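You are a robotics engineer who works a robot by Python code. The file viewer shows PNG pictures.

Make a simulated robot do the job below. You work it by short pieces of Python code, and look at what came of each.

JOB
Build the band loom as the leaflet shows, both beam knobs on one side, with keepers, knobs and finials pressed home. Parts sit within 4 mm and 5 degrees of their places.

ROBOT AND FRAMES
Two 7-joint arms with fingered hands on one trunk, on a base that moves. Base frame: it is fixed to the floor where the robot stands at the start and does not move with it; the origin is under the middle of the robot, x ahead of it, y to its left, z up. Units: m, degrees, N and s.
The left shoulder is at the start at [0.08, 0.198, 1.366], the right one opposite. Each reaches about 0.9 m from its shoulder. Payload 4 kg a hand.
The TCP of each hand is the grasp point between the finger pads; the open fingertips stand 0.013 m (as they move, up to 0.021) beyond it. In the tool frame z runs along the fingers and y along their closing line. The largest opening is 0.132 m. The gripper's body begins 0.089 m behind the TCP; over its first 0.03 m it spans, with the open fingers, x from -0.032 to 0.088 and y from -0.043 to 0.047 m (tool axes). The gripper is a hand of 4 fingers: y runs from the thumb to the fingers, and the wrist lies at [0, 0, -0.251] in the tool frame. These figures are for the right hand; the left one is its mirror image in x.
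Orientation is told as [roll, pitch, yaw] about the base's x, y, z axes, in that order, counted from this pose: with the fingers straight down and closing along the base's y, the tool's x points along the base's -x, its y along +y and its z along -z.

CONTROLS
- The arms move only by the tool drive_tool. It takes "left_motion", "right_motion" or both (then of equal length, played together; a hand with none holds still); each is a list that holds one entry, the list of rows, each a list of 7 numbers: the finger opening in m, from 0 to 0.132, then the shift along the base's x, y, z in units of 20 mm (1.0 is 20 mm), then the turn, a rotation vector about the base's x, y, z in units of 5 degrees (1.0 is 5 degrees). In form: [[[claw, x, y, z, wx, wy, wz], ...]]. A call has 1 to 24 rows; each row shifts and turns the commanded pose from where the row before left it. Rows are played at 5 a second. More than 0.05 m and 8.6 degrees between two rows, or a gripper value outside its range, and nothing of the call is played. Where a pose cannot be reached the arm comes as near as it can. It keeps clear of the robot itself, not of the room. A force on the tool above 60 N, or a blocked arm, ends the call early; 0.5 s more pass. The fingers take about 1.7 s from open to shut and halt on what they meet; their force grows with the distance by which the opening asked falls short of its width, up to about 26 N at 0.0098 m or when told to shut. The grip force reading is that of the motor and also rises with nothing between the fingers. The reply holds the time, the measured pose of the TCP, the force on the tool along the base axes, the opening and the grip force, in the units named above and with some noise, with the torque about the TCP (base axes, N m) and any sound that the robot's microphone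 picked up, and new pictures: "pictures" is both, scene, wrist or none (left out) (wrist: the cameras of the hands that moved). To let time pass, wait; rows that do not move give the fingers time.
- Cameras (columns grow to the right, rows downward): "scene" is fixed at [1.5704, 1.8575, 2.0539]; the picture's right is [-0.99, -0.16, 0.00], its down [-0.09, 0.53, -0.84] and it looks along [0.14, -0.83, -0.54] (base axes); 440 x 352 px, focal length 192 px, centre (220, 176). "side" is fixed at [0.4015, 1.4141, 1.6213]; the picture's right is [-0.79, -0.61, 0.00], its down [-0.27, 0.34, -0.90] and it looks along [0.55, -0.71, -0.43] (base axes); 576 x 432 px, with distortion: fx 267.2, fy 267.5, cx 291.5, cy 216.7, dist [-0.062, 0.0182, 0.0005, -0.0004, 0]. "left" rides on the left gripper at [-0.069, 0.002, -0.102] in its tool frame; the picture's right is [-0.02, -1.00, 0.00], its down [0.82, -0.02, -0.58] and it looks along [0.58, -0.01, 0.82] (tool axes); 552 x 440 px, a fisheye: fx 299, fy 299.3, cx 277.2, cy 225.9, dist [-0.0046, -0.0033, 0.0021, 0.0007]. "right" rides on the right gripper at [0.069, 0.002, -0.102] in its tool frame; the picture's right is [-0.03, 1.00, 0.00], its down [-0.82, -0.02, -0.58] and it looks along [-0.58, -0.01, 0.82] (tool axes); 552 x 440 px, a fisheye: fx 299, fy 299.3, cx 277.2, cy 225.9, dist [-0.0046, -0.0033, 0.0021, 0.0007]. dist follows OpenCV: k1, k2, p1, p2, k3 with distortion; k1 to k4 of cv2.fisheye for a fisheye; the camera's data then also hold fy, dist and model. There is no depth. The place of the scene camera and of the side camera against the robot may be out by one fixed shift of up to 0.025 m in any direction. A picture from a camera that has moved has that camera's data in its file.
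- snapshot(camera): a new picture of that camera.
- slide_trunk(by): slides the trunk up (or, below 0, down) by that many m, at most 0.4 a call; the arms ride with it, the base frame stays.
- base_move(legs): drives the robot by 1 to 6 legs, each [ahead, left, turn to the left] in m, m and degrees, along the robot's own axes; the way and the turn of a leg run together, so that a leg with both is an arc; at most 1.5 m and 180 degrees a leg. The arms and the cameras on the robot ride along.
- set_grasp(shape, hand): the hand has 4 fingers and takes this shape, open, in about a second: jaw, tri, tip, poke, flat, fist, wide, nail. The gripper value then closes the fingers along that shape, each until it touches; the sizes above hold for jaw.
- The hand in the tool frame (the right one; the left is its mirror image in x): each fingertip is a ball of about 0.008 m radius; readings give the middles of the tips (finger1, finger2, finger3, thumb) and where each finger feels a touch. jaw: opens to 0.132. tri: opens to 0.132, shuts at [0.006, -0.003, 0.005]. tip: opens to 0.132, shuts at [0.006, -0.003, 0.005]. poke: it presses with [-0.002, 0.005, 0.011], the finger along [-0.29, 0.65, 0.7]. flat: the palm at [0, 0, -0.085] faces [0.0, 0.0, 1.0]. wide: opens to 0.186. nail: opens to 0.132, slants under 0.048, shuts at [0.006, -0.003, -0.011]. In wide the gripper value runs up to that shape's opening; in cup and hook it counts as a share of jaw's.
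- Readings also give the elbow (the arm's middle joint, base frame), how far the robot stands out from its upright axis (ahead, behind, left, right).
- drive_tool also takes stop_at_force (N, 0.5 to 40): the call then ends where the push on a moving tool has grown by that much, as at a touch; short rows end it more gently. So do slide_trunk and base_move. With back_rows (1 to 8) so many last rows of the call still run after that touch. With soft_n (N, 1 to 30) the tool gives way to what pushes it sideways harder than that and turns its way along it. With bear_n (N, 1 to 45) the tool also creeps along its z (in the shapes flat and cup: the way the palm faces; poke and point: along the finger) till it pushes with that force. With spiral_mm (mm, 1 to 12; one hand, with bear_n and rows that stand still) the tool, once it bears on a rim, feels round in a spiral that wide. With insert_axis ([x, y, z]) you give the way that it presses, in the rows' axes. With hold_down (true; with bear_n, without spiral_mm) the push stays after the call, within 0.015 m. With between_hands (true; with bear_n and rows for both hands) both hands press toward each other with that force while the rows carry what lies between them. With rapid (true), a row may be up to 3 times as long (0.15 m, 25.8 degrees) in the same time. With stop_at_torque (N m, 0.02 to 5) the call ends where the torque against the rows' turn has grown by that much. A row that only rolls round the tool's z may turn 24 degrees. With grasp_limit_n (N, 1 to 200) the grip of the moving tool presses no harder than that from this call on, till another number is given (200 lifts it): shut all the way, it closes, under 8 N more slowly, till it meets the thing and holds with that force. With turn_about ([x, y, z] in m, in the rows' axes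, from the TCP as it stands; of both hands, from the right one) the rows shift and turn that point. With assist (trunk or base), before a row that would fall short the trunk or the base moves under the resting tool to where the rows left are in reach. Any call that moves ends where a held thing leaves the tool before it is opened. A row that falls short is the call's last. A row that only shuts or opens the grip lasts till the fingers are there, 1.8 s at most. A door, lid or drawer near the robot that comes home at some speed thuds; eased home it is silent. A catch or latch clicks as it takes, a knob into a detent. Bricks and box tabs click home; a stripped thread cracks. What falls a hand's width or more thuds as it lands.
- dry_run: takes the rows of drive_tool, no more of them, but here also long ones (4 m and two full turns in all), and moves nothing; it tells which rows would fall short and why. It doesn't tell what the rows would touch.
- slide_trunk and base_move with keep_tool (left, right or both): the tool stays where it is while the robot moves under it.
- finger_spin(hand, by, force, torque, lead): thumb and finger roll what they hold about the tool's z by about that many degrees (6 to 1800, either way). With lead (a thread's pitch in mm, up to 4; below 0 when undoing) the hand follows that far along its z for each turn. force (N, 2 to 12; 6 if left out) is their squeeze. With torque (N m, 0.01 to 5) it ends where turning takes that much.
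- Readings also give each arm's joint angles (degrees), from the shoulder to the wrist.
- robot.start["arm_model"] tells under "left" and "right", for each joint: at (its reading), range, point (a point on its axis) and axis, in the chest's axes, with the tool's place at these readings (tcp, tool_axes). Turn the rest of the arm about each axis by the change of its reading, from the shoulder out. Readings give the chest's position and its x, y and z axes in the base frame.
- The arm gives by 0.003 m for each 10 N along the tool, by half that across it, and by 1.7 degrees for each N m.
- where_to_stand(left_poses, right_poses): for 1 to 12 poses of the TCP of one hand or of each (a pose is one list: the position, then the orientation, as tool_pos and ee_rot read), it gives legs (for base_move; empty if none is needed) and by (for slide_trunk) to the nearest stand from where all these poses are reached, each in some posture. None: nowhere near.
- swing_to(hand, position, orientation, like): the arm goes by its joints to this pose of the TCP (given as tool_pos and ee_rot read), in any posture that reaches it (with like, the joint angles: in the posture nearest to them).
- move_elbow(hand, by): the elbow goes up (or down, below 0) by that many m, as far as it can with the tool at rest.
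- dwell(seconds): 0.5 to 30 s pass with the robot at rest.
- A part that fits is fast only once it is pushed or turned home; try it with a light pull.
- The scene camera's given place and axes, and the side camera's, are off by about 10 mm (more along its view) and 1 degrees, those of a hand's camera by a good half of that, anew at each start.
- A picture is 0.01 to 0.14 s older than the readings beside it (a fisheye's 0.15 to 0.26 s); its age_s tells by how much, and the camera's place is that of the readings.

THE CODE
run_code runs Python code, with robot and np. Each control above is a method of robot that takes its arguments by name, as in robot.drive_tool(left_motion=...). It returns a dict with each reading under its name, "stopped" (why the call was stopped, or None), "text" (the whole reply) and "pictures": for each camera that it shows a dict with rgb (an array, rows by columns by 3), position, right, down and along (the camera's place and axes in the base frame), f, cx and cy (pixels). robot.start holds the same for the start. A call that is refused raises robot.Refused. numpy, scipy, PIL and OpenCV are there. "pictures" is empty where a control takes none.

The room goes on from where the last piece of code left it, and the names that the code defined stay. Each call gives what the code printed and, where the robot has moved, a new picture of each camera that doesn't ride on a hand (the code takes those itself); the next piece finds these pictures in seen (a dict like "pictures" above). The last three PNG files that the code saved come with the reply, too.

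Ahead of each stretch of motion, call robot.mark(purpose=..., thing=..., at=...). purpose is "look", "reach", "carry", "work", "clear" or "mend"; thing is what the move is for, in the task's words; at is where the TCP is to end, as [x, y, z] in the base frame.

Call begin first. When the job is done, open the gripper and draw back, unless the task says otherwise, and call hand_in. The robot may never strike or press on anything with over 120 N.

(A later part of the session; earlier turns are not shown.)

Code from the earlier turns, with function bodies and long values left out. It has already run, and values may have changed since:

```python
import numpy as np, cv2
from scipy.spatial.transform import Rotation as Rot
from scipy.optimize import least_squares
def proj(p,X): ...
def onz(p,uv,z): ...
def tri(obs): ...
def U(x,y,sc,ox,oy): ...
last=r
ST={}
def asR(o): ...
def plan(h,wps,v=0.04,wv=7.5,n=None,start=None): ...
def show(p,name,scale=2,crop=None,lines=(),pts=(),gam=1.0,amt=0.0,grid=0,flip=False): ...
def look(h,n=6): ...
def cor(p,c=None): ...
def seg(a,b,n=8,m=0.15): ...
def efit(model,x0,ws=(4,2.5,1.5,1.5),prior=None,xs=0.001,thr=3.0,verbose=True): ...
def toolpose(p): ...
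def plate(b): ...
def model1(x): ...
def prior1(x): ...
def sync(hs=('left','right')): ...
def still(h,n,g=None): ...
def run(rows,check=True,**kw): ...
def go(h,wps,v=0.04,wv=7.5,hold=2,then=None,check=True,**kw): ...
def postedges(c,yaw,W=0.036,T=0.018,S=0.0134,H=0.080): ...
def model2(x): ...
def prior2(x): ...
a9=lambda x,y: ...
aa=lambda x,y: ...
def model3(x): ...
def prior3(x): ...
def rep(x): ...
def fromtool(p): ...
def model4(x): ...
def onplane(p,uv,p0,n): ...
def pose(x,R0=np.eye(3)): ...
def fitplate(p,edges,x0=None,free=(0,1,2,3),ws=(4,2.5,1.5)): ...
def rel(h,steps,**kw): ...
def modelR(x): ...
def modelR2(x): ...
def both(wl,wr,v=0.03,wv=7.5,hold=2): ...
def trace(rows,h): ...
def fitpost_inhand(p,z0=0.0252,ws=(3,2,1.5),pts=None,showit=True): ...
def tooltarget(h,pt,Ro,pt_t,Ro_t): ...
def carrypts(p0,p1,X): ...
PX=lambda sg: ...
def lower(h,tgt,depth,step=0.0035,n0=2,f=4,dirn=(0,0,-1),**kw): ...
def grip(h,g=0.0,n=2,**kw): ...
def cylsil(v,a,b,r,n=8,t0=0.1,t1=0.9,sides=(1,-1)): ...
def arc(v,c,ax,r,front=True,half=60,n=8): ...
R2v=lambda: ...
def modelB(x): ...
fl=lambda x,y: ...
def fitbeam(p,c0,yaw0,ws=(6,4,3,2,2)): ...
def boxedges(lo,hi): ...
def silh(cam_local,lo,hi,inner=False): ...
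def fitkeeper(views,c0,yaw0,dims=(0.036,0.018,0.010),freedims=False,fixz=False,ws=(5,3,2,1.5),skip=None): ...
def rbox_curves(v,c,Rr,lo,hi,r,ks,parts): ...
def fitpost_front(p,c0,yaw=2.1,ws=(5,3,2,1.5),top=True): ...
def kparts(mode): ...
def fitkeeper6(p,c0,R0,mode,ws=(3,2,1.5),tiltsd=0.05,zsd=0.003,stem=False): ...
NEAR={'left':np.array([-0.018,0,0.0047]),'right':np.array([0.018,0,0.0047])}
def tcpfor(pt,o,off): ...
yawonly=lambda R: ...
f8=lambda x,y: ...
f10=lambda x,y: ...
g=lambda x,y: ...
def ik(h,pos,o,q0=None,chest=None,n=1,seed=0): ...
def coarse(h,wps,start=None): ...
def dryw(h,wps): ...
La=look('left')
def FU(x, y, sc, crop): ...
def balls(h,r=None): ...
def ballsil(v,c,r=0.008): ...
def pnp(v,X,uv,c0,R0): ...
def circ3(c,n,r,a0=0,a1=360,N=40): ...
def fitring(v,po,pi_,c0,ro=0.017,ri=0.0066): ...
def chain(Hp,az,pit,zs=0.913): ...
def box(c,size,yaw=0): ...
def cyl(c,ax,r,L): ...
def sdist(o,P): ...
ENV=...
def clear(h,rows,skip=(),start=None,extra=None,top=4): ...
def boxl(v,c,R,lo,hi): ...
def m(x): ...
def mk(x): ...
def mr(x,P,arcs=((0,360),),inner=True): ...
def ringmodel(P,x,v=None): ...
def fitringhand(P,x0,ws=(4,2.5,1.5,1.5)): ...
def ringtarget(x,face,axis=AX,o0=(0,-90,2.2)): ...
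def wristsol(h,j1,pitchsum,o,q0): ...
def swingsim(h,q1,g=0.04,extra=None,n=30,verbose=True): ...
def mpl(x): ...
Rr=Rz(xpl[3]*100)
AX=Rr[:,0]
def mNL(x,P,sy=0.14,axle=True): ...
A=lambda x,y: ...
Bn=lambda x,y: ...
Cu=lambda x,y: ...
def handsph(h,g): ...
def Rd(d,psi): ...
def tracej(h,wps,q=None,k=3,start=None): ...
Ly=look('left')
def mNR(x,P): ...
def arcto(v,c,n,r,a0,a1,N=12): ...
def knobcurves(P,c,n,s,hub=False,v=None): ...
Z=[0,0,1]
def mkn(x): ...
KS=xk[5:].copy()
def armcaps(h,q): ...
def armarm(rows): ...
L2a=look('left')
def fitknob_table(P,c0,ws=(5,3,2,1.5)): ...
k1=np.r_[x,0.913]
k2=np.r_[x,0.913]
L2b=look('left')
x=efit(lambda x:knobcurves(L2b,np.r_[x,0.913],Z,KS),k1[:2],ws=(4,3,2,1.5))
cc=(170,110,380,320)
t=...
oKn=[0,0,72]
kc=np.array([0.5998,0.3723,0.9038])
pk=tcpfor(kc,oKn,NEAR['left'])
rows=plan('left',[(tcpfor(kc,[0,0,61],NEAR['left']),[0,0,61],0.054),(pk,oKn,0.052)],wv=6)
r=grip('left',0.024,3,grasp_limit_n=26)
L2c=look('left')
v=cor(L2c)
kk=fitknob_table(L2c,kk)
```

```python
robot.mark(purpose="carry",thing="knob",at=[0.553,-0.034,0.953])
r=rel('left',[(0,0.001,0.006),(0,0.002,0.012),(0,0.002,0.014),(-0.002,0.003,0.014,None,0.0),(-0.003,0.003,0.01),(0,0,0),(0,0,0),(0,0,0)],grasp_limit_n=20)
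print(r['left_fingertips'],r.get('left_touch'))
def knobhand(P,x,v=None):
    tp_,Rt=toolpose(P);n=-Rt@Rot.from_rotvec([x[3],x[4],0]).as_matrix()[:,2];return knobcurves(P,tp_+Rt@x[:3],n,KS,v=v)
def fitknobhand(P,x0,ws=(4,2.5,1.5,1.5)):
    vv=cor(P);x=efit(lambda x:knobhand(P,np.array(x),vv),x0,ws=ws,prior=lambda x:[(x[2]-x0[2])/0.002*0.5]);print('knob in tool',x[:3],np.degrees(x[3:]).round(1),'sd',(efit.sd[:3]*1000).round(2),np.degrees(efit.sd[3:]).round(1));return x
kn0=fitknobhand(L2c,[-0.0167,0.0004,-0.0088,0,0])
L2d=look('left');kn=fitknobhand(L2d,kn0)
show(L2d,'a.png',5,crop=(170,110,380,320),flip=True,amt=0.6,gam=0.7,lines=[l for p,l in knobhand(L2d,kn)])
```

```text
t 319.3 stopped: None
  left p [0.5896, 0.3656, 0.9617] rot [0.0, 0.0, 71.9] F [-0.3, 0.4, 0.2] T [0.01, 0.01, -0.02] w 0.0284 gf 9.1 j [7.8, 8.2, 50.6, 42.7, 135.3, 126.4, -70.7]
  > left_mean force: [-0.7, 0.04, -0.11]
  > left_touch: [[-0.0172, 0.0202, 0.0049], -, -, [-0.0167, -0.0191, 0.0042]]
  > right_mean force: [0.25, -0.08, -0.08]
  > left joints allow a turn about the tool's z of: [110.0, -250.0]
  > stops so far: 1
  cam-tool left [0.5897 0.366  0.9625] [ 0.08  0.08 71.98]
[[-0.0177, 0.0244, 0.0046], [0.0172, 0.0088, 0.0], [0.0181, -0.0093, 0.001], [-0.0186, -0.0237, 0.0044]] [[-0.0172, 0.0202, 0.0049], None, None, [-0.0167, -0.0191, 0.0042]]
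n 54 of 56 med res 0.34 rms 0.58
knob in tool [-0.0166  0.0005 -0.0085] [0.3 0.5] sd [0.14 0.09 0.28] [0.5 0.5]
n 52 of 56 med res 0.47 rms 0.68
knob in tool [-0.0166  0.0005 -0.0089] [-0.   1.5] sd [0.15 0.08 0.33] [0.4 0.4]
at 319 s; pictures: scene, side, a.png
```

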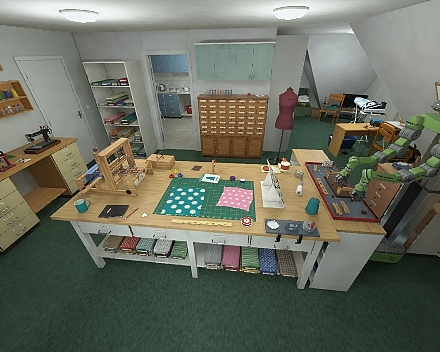

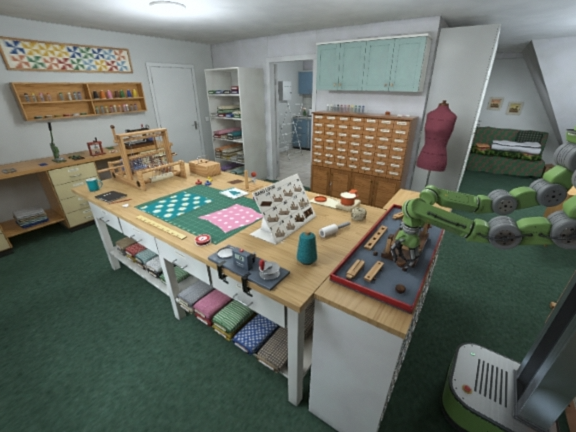

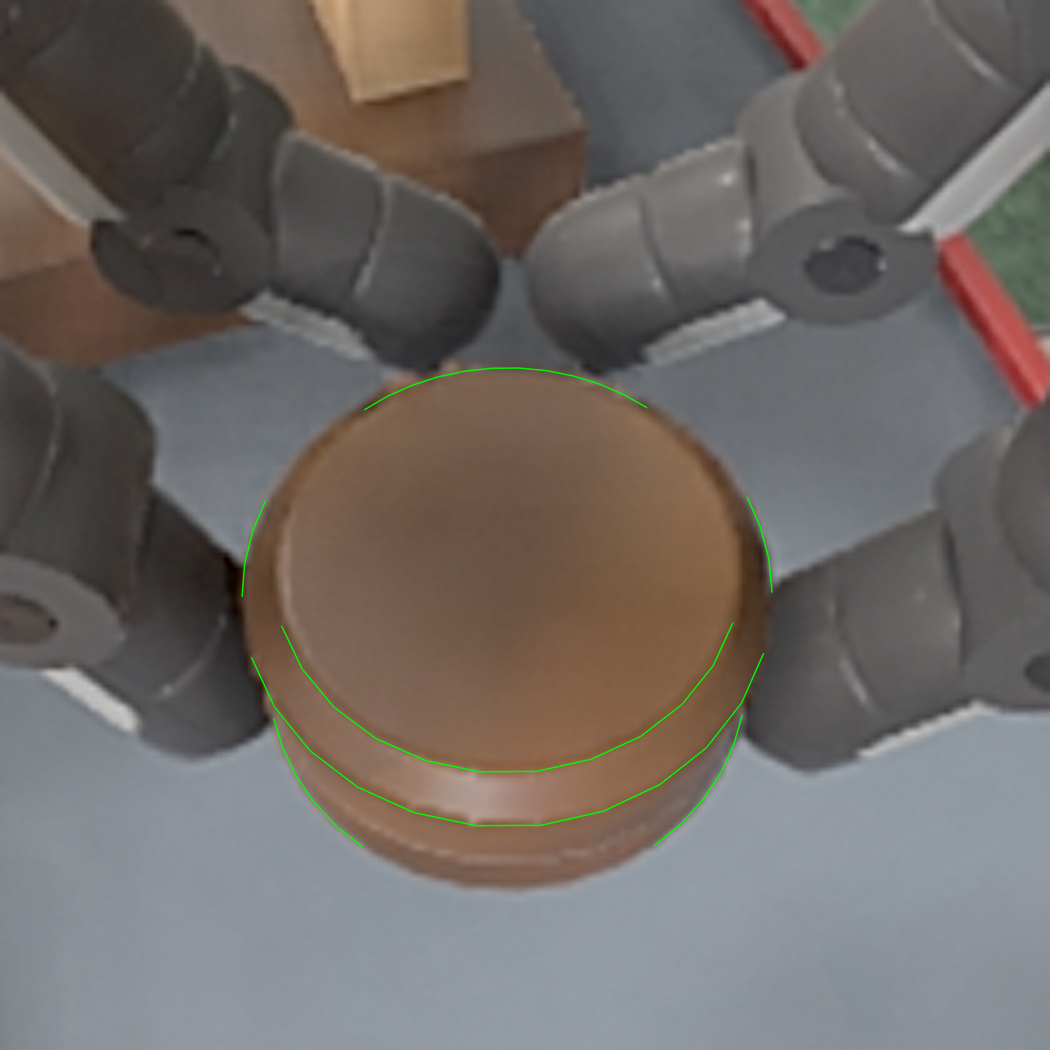

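```python
def knobtarget(x,face,axis=AX,o0=(0,-90,2.1),Hk=0.024):
    n=Rot.from_rotvec([x[3],x[4],0]).as_matrix()[:,2];R=asR(o0);a=R@n;c=np.cross(a,axis);D=Rot.from_rotvec(c/np.linalg.norm(c)*np.arcsin(np.linalg.norm(c))).as_matrix();R=D@R
    return np.array(face)-R@(x[:3]+n*Hk),R
kn=np.r_[-0.0168,0.0005,-0.008,0.002,0.015]
axR=np.array([0.5575,-0.0335,0.9715])
pp,RR=knobtarget(kn,axR-AX*0.007);print(pp)
kex=np.array([[-0.017,0,0.001,0.0205]])
wb=[([0.562,0.372,1.005],Rd([.25,.15,-.95],52),0),([0.505,0.31,1.012],Rd([.8,.33,-.5],24),0),([0.495,0.19,0.995],Rd([.96,.22,-.2],8),0),([0.497,0.05,0.975],Rd([1,.06,-.08],3),0),(pp-AX*0.022+[0,0.004,0.003],RR,0),(pp,RR,0)]
rows=plan('left',wb,v=0.034,wv=7.5);print(len(rows));clear('left',[[0.03]+x[1:] for x in rows],extra=kex)
r=run({'left':rows+still('left',3)})
print(r['left_fingertips'],r.get('left_touch'))
L2e=look('left');v=cor(L2e);kn1=fitknobhand(L2e,kn)
c8=(195,75,365,290)
show(L2e,'a.png',5,crop=c8,amt=0.6,gam=0.6)
show(L2e,'b.png',5,crop=c8,amt=0.6,gam=0.6,lines=boxl(v,axR+Rr@[0.0282,0,0.0225],Rr,[-.009,-.018,-.078],[.009,.018,0.0])+[l for p,l in knobhand(L2e,kn1)])
```

```text
[ 0.5348 -0.0348  0.9548]
25
   clear axR -0.0 mm row 24 [-0.017, 0.0, 0.001]
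   clear NR 19.5 mm row 24 [-0.017, 0.0, 0.001]
   clear plate 23.5 mm row 24 [0.018, -0.023, 0.005]
   clear rimnear 29.8 mm row 24 [0.018, -0.059, -0.04]
t 326.4 stopped: None
  left p [0.5332, -0.0353, 0.9541] rot [-176.7, -88.9, 178.9] F [-1.4, 0.5, -0.5] T [0.01, -0.03, -0.01] w 0.027 gf 9.1 j [-61.9, 9.3, 11.6, 46.0, 55.6, 78.7, 3.7]
  > left_mean force: [0.48, 0.08, -0.52]
  > left_touch: [[-0.0166, 0.0193, 0.0041], -, -, [-0.0174, -0.0194, 0.0041]]
  > right_mean force: [0.23, 0.25, 0.06]
  > left joints allow a turn about the tool's z of: [190.0, -170.0]
  > stops so far: 1
  cam-tool left [ 0.5342 -0.0348  0.9559] [-177.31  -88.9   179.41]
[[-0.0181, 0.0246, 0.0042], [0.0173, 0.0085, 0.001], [0.0172, -0.0086, 0.0001], [-0.0186, -0.0237, 0.0044]] [[-0.0166, 0.0193, 0.0041], None, None, [-0.0174, -0.0194, 0.0041]]
n 54 of 56 med res 0.27 rms 0.52
knob in tool [-0.0159  0.0003 -0.0098] [0.3 2.8] sd [0.14 0.08 0.29] [0.4 0.4]
at 326 s; pictures: scene, side, a.png, b.png
```

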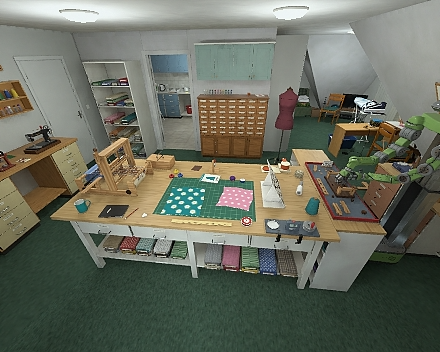

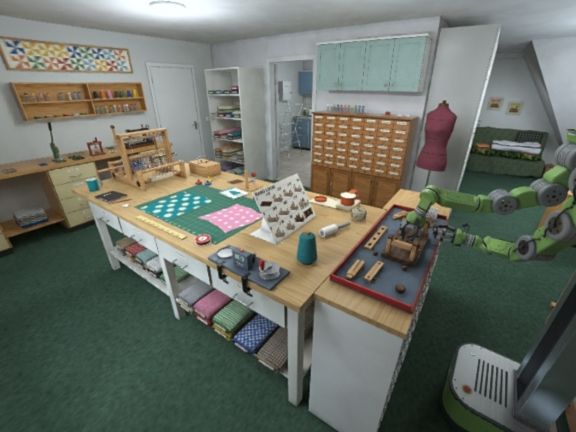

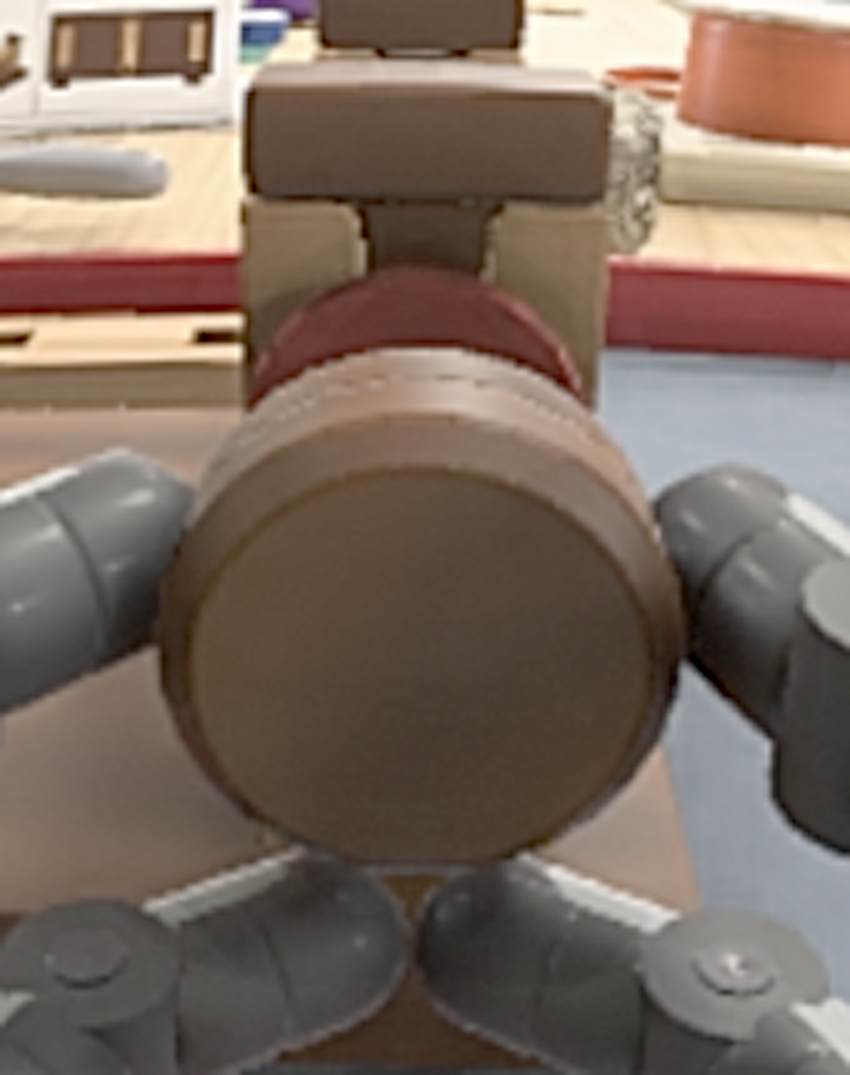

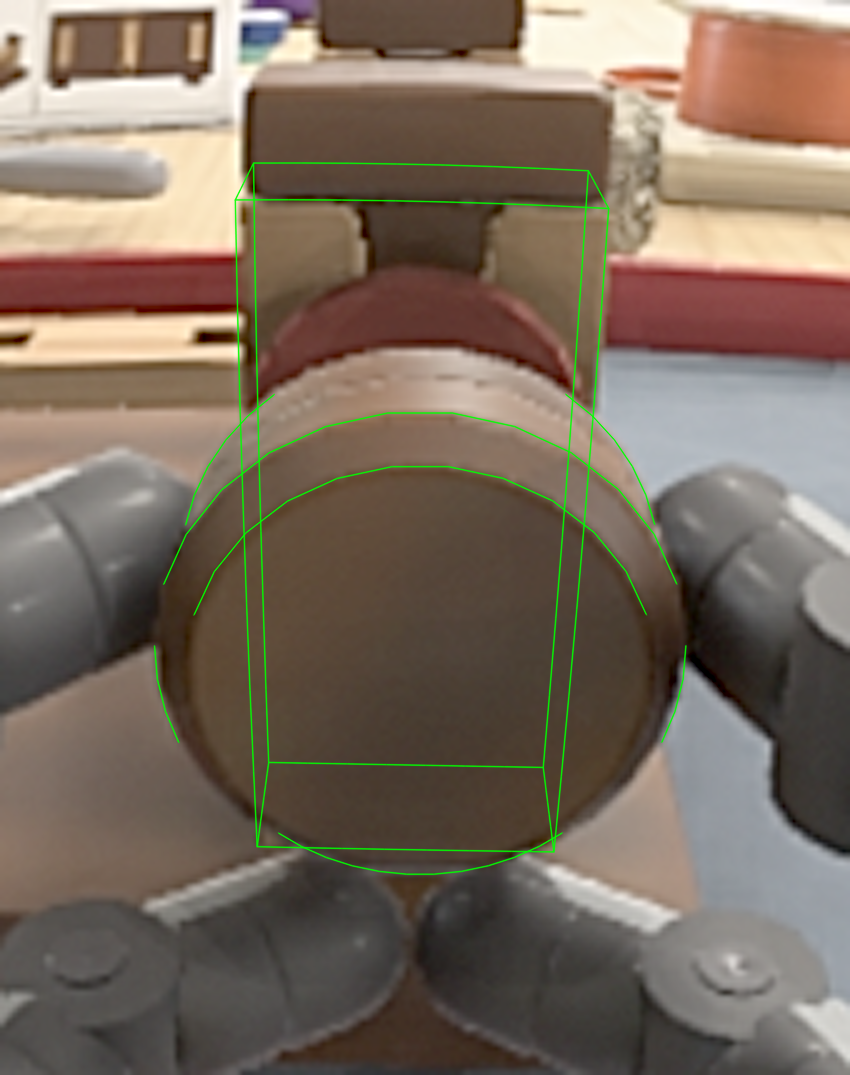

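```python
tp_,Rt=toolpose(L2e)
for x in(kn,kn1):
    n=Rt@Rot.from_rotvec([x[3],x[4],0]).as_matrix()[:,2];print('hub',tp_+Rt@x[:3]+n*0.024,n)
robot.mark(purpose="work",thing="loom base (hold it steady)",at=[0.648,0.109,0.928])
r=rel('right',[(0,0,-0.003)]*8,stop_at_force=4)
r=run({'right':still('right',5)},check=False,bear_n=15,hold_down=True)
print(r['right_force'],r.get('right_touch'))
L2f=look('left');v=cor(L2f);kn1=fitknobhand(L2f,kn)
def postface(P,ax0,sides=(-0.002,-0.016)):
    vv=cor(P)
    def m(x):
        c=np.r_[ax0[0],x]+Rr@[0.0192,0,0];f=lambda l:l@Rr.T+c
        return [(P,proj(vv,f(l))) for l in [seg([0,.018,.0228+sides[0]],[0,.018,.0228+sides[1]],7,0),seg([0,-.018,.0228+sides[0]],[0,-.018,.0228+sides[1]],7,0),seg([0,.0165,.0228],[0,.009,.0228],5,0),seg([0,-.0165,.0228],[0,-.009,.0228],5,0)]]
    x=efit(m,ax0[1:],ws=(3,2,1.5));print('axle end',np.r_[ax0[0],x]);return np.r_[ax0[0],x],m(x)
aR,ls=postface(L2f,axR)
tp_,Rt=toolpose(L2f)
for x in(kn,kn1):
    n=Rt@Rot.from_rotvec([x[3],x[4],0]).as_matrix()[:,2];print('hub',tp_+Rt@x[:3]+n*0.024,n)
show(L2f,'b.png',5,crop=c8,amt=0.0,gam=0.6,lines=[l for p,l in ls+knobhand(L2f,kn1)])
```

```text
hub [ 0.5499 -0.0337  0.9726] [0.9994 0.0347 0.0042]
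hub [ 0.5481 -0.0341  0.9709] [ 0.9991  0.0313 -0.0291]
t 328.4 stopped: stopped in row 8 (right hand): the force on the tool changed by as much as was asked; the commanded pose now lies on the row's line, as far along as the tool got
  right p [0.6489, 0.1102, 0.9305] rot [-15.4, -0.3, 100.3] F [0.5, 0.6, 1.6] T [0.02, -0.01, -0.01] w 0.0128 gf 0.0 j [-21.9, 19.6, 35.3, 39.6, 148.5, 94.9, -16.7]
  > left_touch: [[-0.0171, 0.0199, 0.0041], -, -, [-0.0171, -0.0187, 0.0039]]
  > right_touch: [[0.0212, 0.0136, 0.0142], [-0.0135, 0.0128, 0.0138], -, -]
  > right joints allow a turn about the tool's z of: [190.0, -160.0]
  > stops so far: 1
  > stopped in row 8 (right hand): the force on the tool changed by as much as was asked; the commanded pose now lies on the row's line, as far along as the tool got
  cam-tool right [0.6492 0.1106 0.9314] [-15.39  -0.46 100.21]
t 329.9 stopped: None
  right p [0.6505, 0.111, 0.9297] rot [-15.6, -0.2, 100.1] F [-5.1, -1.3, 13.8] T [-0.12, 0.16, -0.06] w 0.0121 gf 0.0 j [-22.0, 20.8, 34.0, 38.9, 148.8, 93.8, -15.9]
  > left_mean force: [-0.09, 0.09, -0.22]
  > left_touch: [[-0.0172, 0.0202, 0.0032], -, -, [-0.0173, -0.0186, 0.0035]]
  > right_mean force: [-3.81, -1.26, 11.45]
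  > right_touch: [[0.0191, 0.0108, 0.0133], [-0.017, 0.0112, 0.0131], -, -]
  > right joints allow a turn about the tool's z of: [190.0, -160.0]
  > stops so far: 1
  cam-tool right [0.6491 0.1114 0.9302] [-15.52  -0.39 100.05]
[-5.1, -1.3, 13.8] [[0.0191, 0.0108, 0.0133], [-0.017, 0.0112, 0.0131], None, None]
n 51 of 56 med res 0.27 rms 0.53
knob in tool [-0.0159  0.0002 -0.0096] [-0.1  3.1] sd [0.14 0.07 0.3 ] [0.4 0.4]
n 23 of 24 med res 0.15 rms 0.37
axle end [ 0.5575 -0.0339  0.9707]
hub [ 0.5483 -0.0338  0.9731] [0.9994 0.0353 0.0047]
hub [ 0.5467 -0.0342  0.9712] [ 0.9987  0.0388 -0.034 ]
at 330 s; pictures: scene, side, b.png
```

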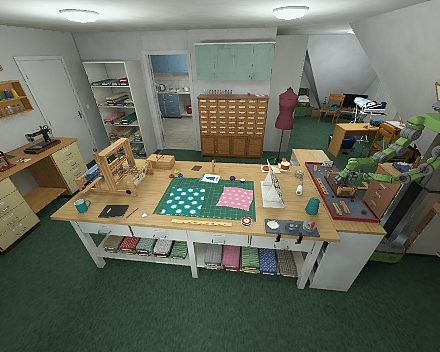

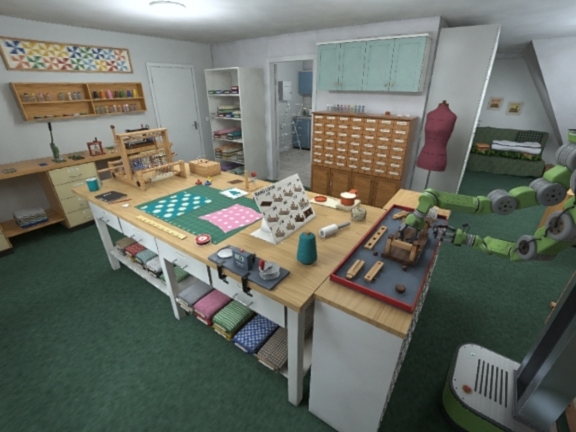

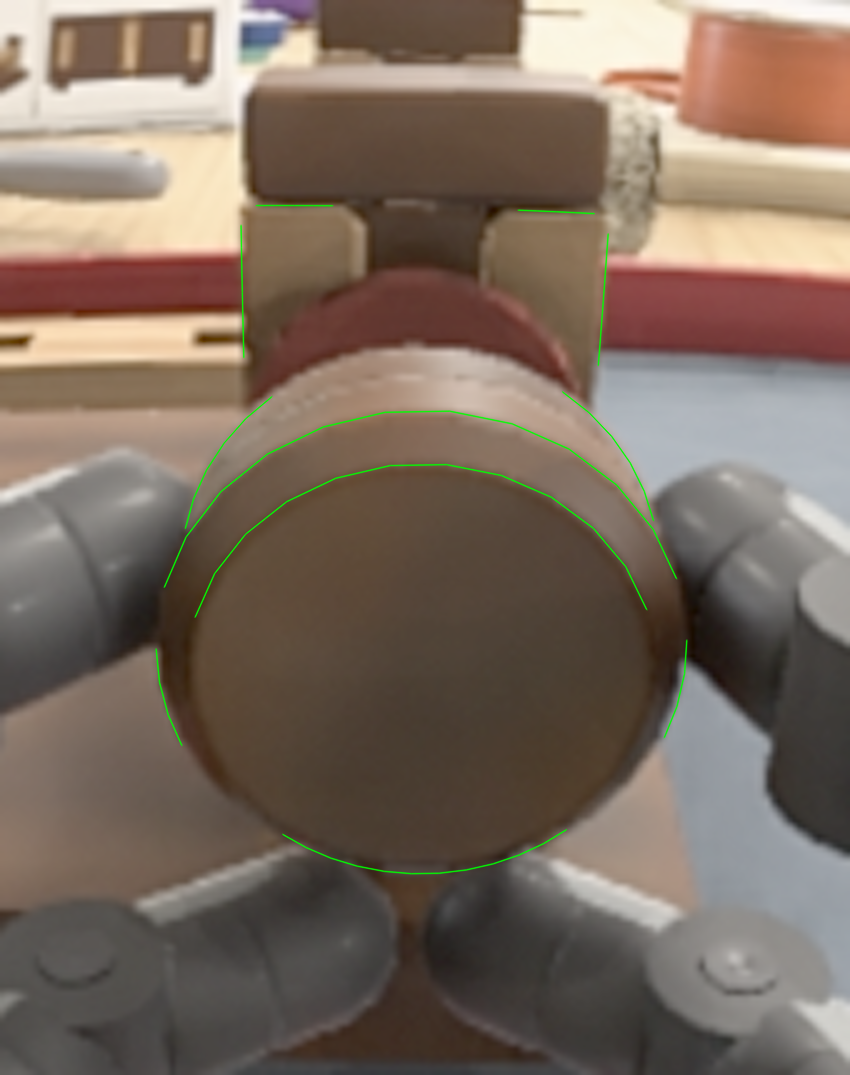

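```python
robot.mark(purpose="work",thing="knob",at=(ST['left']['p']+AX*0.025).tolist())
p_s=ST['left']['p'].copy()
r=rel('left',[tuple(AX*0.002+[0,-0.0003,-0.0011])]+[tuple(AX*0.003)]*2+[tuple(AX*0.002)]*6,stop_at_force=4)
print('went',ST['left']['p']-p_s,r.get('left_touch'),r['right_force'],[l for l in r['text'].split('\n') if 'heard' in l])
L2g=look('left');v=cor(L2g);kn2=fitknobhand(L2g,kn1);aR,ls=postface(L2g,axR)
tp_,Rt=toolpose(L2g);n=Rt@Rot.from_rotvec([kn2[3],kn2[4],0]).as_matrix()[:,2];print('hub',tp_+Rt@kn2[:3]+n*0.024,n)
show(L2g,'b.png',5,crop=c8,amt=0.0,gam=0.6,lines=[l for p,l in ls+knobhand(L2g,kn2)])
```

```text
t 332.5 stopped: stopped in row 9 (left hand): the force on the tool changed by as much as was asked; the commanded pose now lies on the row's line, as far along as the tool got
  left p [0.5501, -0.0342, 0.9537] rot [-177.7, -88.8, 179.9] F [-1.1, -0.5, 2.0] T [0.01, -0.01, -0.02] w 0.0266 gf 16.5 j [-59.5, 11.9, 10.3, 43.7, 54.9, 76.3, 6.1]
  > left_touch: [[-0.0166, 0.0202, 0.0046], -, -, [-0.0171, -0.0188, 0.005]]
  > right_touch: [[0.0194, 0.0121, 0.0136], [-0.018, 0.0113, 0.014], -, -]
  > left joints allow a turn about the tool's z of: [190.0, -160.0]
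  > stops so far: 1
  > stopped in row 9 (left hand): the force on the tool changed by as much as was asked; the commanded pose now lies on the row's line, as far along as the tool got
  cam-tool left [ 0.5518 -0.0354  0.9555] [-174.53  -88.79  176.69]
went [ 0.0192 -0.0005 -0.0009] [[-0.0166, 0.0202, 0.0046], None, None, [-0.0171, -0.0188, 0.005]] [-1.0, 0.1, 12.7] []
n 47 of 56 med res 0.26 rms 0.56
knob in tool [-0.0166  0.0005 -0.0094] [-0.7  4.4] sd [0.15 0.13 0.26] [0.7 0.5]
n 22 of 24 med res 0.29 rms 0.49
axle end [ 0.5575 -0.035   0.9704]
hub [ 0.566  -0.0341  0.9705] [ 0.9972  0.0496 -0.0566]
at 332 s; pictures: scene, side, b.png
```

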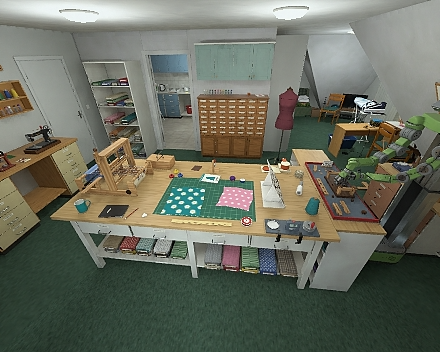

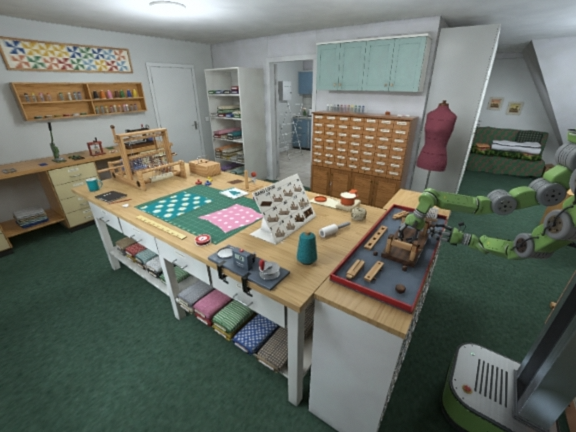

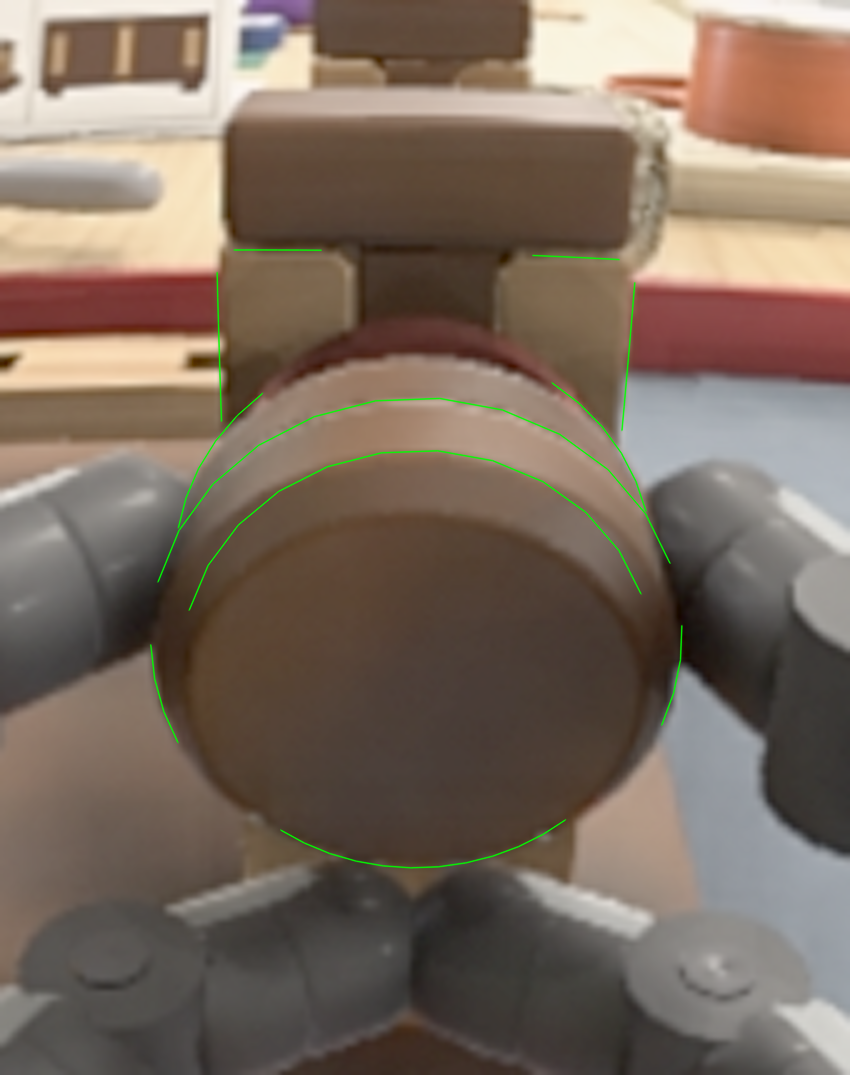

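```python
def knobcurves(P,c,n,s,hub=False,v=None):
    v=v or cor(P);n=np.array(n,float);r0,R,h1,h2=s[:4]
    L=[arcto(v,c,n,r0,-110,110,22),arcto(v,c,n,r0,150,210),arcto(v,c-n*h1,n,R,-70,70),arcto(v,c-n*h2,n,R,-65,65,14),arcto(v,c-n*h1,n,R,85,110,4),arcto(v,c-n*h1,n,R,-110,-85,4)]
    return [(P,l) for l in L]
po=np.array([U(*a,5,c8[0],c8[1]) for a in[(415,513),(188,680),(645,675),(415,866),(270,560),(560,555),(255,815),(575,815)]])
def f(x):
    n=-Rt@Rot.from_rotvec([x[3],x[4],0]).as_matrix()[:,2];c=tp_+Rt@x[:3];Q=onplane(v,po,c,n);return np.r_[(np.linalg.norm(Q-c,axis=1)-KS[0])*3000,(x[2]+0.009)*500]
x0=least_squares(f,np.r_[-0.0135,0.0005,-0.009,0,-0.2],x_scale=[.001]*3+[.02]*2).x;print(x0)
kn2=fitknobhand(L2g,x0,ws=(2,1.5,1.5))
n=Rt@Rot.from_rotvec([kn2[3],kn2[4],0]).as_matrix()[:,2];print('hub',tp_+Rt@kn2[:3]+n*0.024,n,'top',tp_+Rt@kn2[:3])
for P in (L2c,L2d,L2e,L2f): fitknobhand(P,kn,ws=(2.5,2,1.5,1.5))
show(L2g,'b.png',5,crop=c8,amt=0.0,gam=0.6,lines=[l for p,l in knobhand(L2g,kn2)])
R2b=look('right');show(R2b,'a.png',2,amt=0.6)
```

```text
[-0.0129  0.0004 -0.0082 -0.0138 -0.1244]
n 63 of 68 med res 0.2 rms 0.47
knob in tool [-0.0135  0.0005 -0.0088] [-0.2 -6.9] sd [0.11 0.08 0.22] [0.5 0.3]
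hub [ 0.5664 -0.0343  0.9722] [0.9892 0.0406 0.1412] top [ 0.5427 -0.0353  0.9688]
n 65 of 68 med res 0.32 rms 0.53
knob in tool [-0.0163  0.0004 -0.0078] [0.5 1.3] sd [0.12 0.09 0.25] [0.6 0.4]
n 62 of 68 med res 0.24 rms 0.65
knob in tool [-0.0163  0.0005 -0.0082] [0.4 1.5] sd [0.11 0.07 0.22] [0.5 0.3]
n 49 of 68 med res 0.27 rms 0.73
knob in tool [-0.0178  0.0002 -0.0093] [-0.1 10.8] sd [0.16 0.11 0.26] [0.7 0.5]
n 46 of 68 med res 0.33 rms 0.58
knob in tool [-0.0166  0.0008 -0.0084] [2.6 6.6] sd [0.22 0.11 0.3 ] [0.7 0.8]
at 332 s; pictures: b.png, a.png
```

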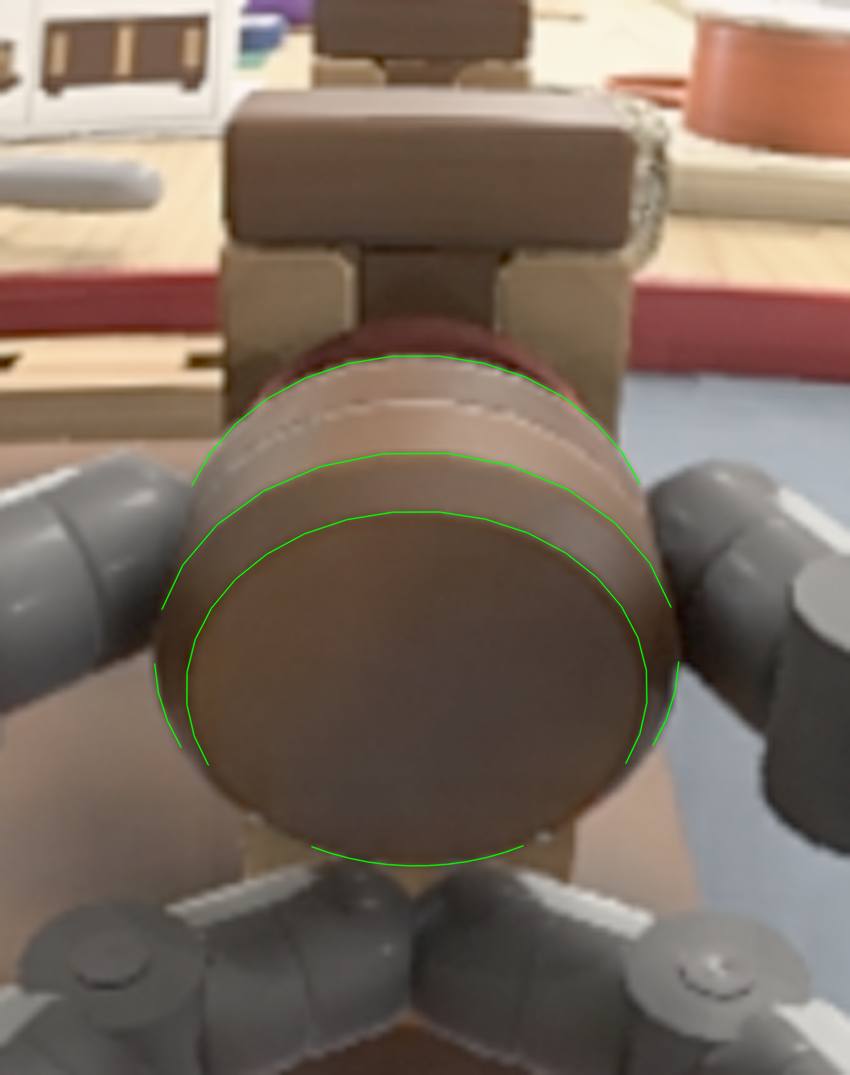

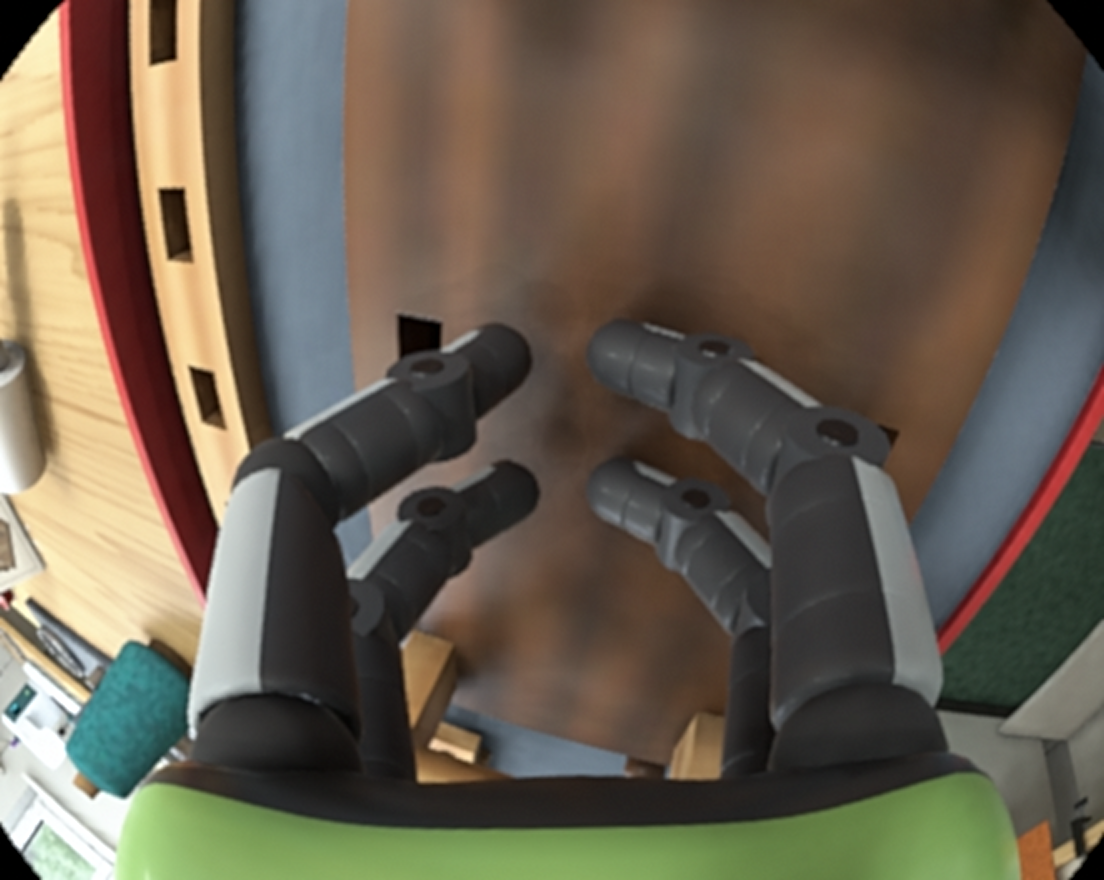

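```python
p_s=ST['left']['p'].copy()
r=rel('left',[(0,0,0.0014),(0,0,0)]+[tuple(AX*0.002)]*6,stop_at_force=12)
print('went',ST['left']['p']-p_s,r.get('left_touch'),r['right_force'],[l for l in r['text'].split('\n') if 'heard' in l])
L2h=look('left');v=cor(L2h);aR,ls=postface(L2h,axR)
show(L2h,'b.png',5,crop=c8,amt=0.0,gam=0.6,lines=[l for p,l in ls])
```

```text
t 334.5 stopped: None
  left p [0.558, -0.0338, 0.9561] rot [179.8, -88.4, -177.9] F [-7.8, -1.0, 5.5] T [0.05, -0.18, 0.02] w 0.0269 gf 19.8 j [-58.3, 13.4, 9.7, 42.5, 54.2, 75.2, 7.2]
  > left_touch: [[-0.0166, 0.0202, 0.0051], -, -, [-0.0171, -0.0179, 0.0041]]
  > right_touch: [[0.0192, 0.0118, 0.0137], [-0.0172, 0.0125, 0.0137], -, -]
  > left joints allow a turn about the tool's z of: [190.0, -160.0]
  > heard: snap
  > stops so far: 1
  cam-tool left [ 0.5593 -0.0345  0.9604] [-179.3   -88.45 -178.7 ]
went [0.0075 0.001  0.0049] [[-0.0166, 0.0202, 0.0051], None, None, [-0.0171, -0.0179, 0.0041]] [-0.4, -1.2, 13.2] ['heard: snap']
n 11 of 24 med res 0.28 rms 0.34
axle end [ 0.5575 -0.0344  1.0118]
at 334 s; pictures: scene, side, b.png
```

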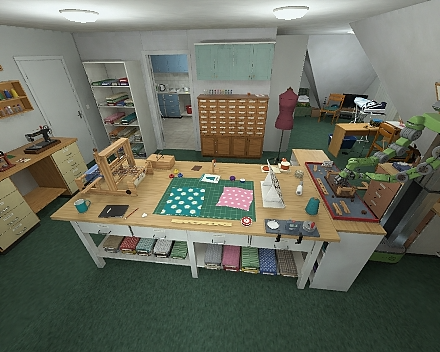

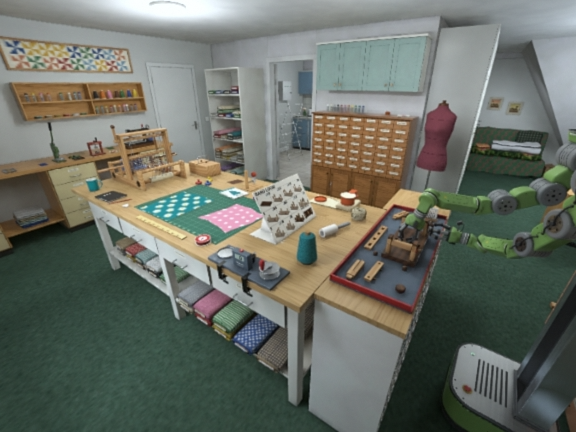

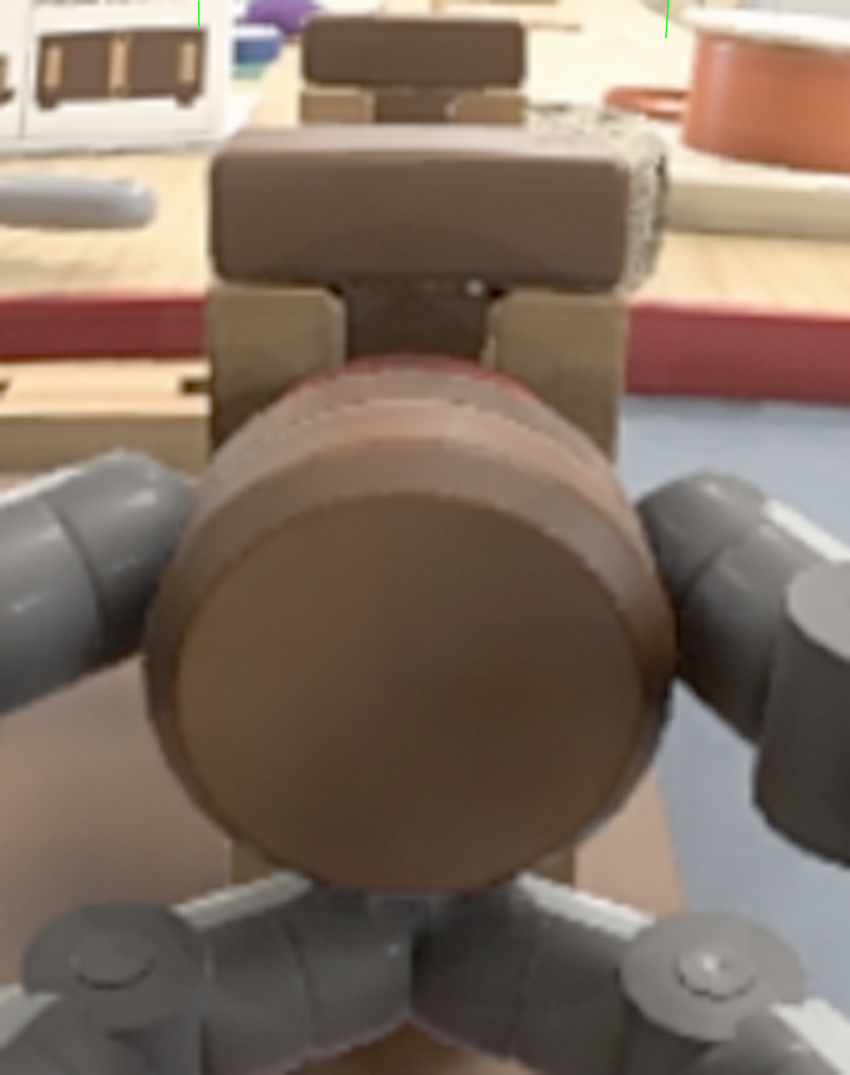

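```python
del ENV['knob1'];ENV['knob2']=cyl(k2-[0,0,0.012],Z,0.0195,0.024);ENV['knR']=cyl([0.562,-0.034,0.9715],AX,0.0195,0.026)
robot.mark(purpose="clear",thing="knob",at=(ST['left']['p']-AX*0.045).tolist())
r=run({'left':[[0.054,-0.003/0.02*0.6,0,0,0,0,0]]+still('left',2,0.054)},check=False)
oKn=[0,0,40];pk=tcpfor(k2-[0,0,0.010],oKn,NEAR['left']);print(pk)
p0=ST['left']['p'];R0_=ST['left']['R']
wl=[(p0-AX*0.038,R0_,0.054),([0.505,0.05,0.975],Rd([1,.06,-.1],3),0.054),([0.503,0.19,0.995],Rd([.96,.22,-.2],8),0.054),([0.515,0.32,1.005],Rd([.8,.33,-.5],18),0.054),([0.535,0.43,0.98],Rd([.25,.15,-.95],34),0.054),(pk+[0,0,0.03],oKn,0.054)]
rows=plan('left',wl,v=0.036,wv=8)+still('left',2,0.054);print(len(rows));clear('left',rows);armarm({'left':rows})
robot.mark(purpose="reach",thing="second knob",at=pk.tolist())
r=run({'left':rows});print(r['right_force'])
L3a=look('left');v=cor(L3a)
x=efit(lambda x:knobcurves(L3a,np.r_[x,0.9135],Z,KS),k2[:2],ws=(4,3,2,1.5));print(x)
kk=fitknob_table(L3a,np.r_[x,0.9135])
show(L3a,'a.png',2,flip=True,amt=0.6,lines=[l for p,l in knobcurves(L3a,kk,Z,KS)])
```

```text
t 336.2 stopped: None
  left p [0.5614, -0.0348, 0.9536] rot [-178.5, -88.9, -179.4] F [0.3, -0.2, -0.5] T [0.0, 0.03, -0.01] w 0.0547 gf 0.1 j [-58.1, 13.4, 9.7, 42.4, 54.6, 74.9, 7.3]
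  > left_mean force: [-0.89, -0.1, 0.86]
  > right_mean force: [-2.44, -1.31, 16.11]
  > right_touch: [[0.0199, 0.0126, 0.0148], [-0.0168, 0.0141, 0.0148], -, -]
  > left joints allow a turn about the tool's z of: [190.0, -160.0]
  > stops so far: 1
  cam-tool left [ 0.5615 -0.0341  0.9572] [-176.43  -88.84  178.56]
[0.5415 0.4668 0.9077]
25
   clear knR 6.9 mm row 0 [-0.018, 0.035, 0.005]
   clear knob2 16.8 mm row 22 [-0.018, -0.035, 0.005]
   clear plate 17.5 mm row 0 [0.018, 0.035, 0.005]
   clear NR 18.3 mm row 0 [0.018, -0.035, 0.005]
arm-arm mm [74, 57, 42, 45, 66, 97, 130, 164, 187, 217, 244, 246, 246]
t 342.4 stopped: None
  left p [0.5414, 0.4683, 0.9337] rot [0.1, -0.1, 40.0] F [0.4, 0.6, -0.9] T [0.02, 0.0, 0.01] w 0.0548 gf 0.2 j [20.8, 1.5, 57.4, 37.3, 139.9, 118.4, -110.9]
  > left_mean force: [0.06, -0.09, 0.13]
  > right_mean force: [-1.33, -3.27, 14.33]
  > right_touch: [[0.0183, 0.0127, 0.0142], [-0.0187, 0.0131, 0.0136], -, -]
  > left joints allow a turn about the tool's z of: [60.0, -290.0]
  > stops so far: 1
  cam-tool left [0.5406 0.468  0.9347] [ 0.09 -0.1  40.04]
[-1.7, -4.0, 14.3]
n 64 of 68 med res 0.47 rms 0.68
[0.5552 0.4785]
n 66 of 68 med res 0.36 rms 0.68
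knob [0.5554 0.4787 0.9146] [0.1056 0.1187 0.3481]
at 342 s; pictures: scene, side, a.png
```

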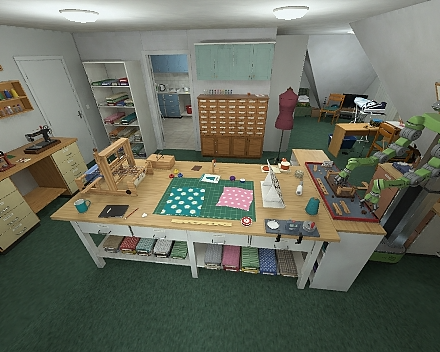

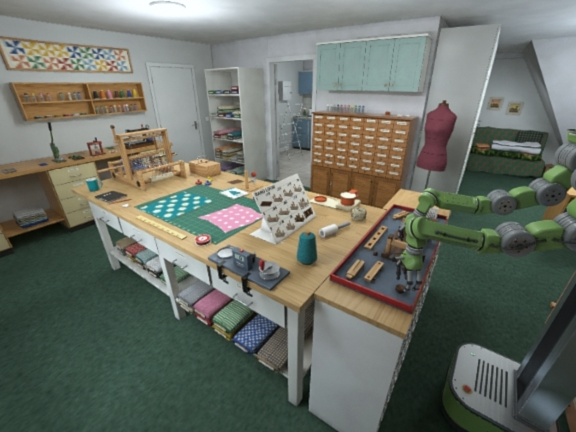

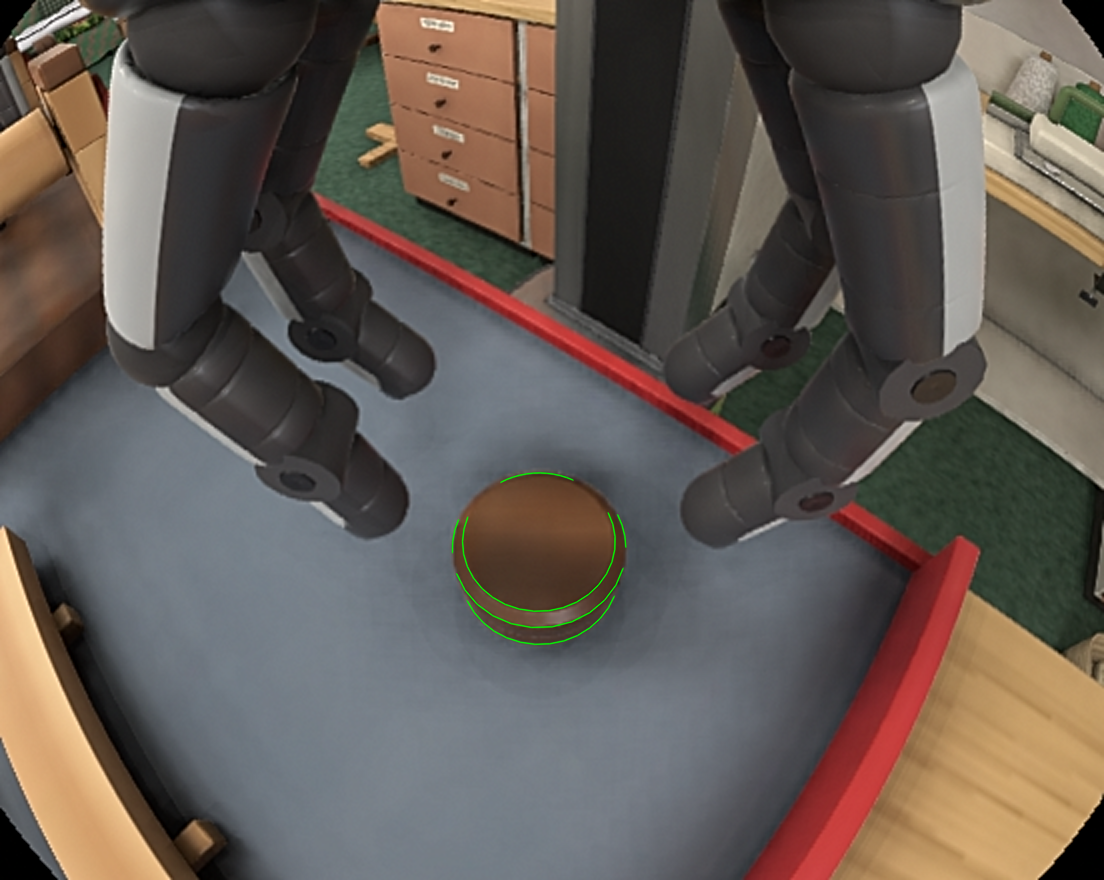

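```python
pk=tcpfor([0.5553,0.4786,0.904],oKn,NEAR['left'])
r=go('left',[(pk,oKn,0.052)],v=0.012,hold=1,check=False)
r=grip('left',0.0,3,grasp_limit_n=20);print(r.get('left_touch'))
L3b=look('left');kn=fitknobhand(L3b,[-0.018,0,-0.0055,0,0],ws=(3,2,1.5,1.5))
show(L3b,'a.png',5,crop=(170,110,380,320),flip=True,amt=0.6,gam=0.7,lines=[l for p,l in knobhand(L3b,kn)])
```

```text
t 343.7 stopped: None
  left p [0.5427, 0.4651, 0.9073] rot [-0.2, 0.3, 40.1] F [0.0, 0.4, 0.5] T [0.02, 0.0, 0.0] w 0.0518 gf 0.0 j [20.8, 3.4, 52.7, 36.8, 142.9, 113.8, -108.5]
  > right_touch: [[0.018, 0.0127, 0.0139], [-0.0183, 0.0132, 0.0133], -, -]
  > left joints allow a turn about the tool's z of: [70.0, -290.0]
  > stops so far: 1
  cam-tool left [0.5423 0.4664 0.9088] [-0.4   0.34 40.05]
t 345.6 stopped: None
  left p [0.5426, 0.4652, 0.9076] rot [-0.2, 0.3, 40.1] F [0.2, -0.1, 0.7] T [0.02, 0.0, 0.01] w 0.0257 gf 0.2 j [20.8, 3.3, 52.7, 36.9, 142.9, 113.8, -108.4]
  > left_mean force: [0.07, 0.11, 0.2]
  > left_touch: [[-0.018, 0.0201, 0.0059], -, -, [-0.0192, -0.0198, 0.0062]]
  > right_mean force: [-1.59, -3.51, 14.59]
  > right_touch: [[0.0179, 0.0132, 0.014], [-0.0181, 0.0137, 0.0138], -, -]
  > left joints allow a turn about the tool's z of: [70.0, -290.0]
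  > stops so far: 1
  cam-tool left [0.5423 0.4665 0.9091] [-0.4   0.29 40.08]
[[-0.0179, 0.0271, 0.006], [0.0177, 0.0108, 0.0047], [0.0179, -0.0102, 0.0052], [-0.018, -0.0262, 0.0062]]
[[-0.018, 0.0201, 0.0059], None, None, [-0.0192, -0.0198, 0.0062]]
n 66 of 68 med res 0.32 rms 0.63
knob in tool [-0.0186  0.0001 -0.005 ] [-0.2  0.2] sd [0.11 0.07 0.24] [0.5 0.4]
at 346 s; pictures: scene, side, a.png
```

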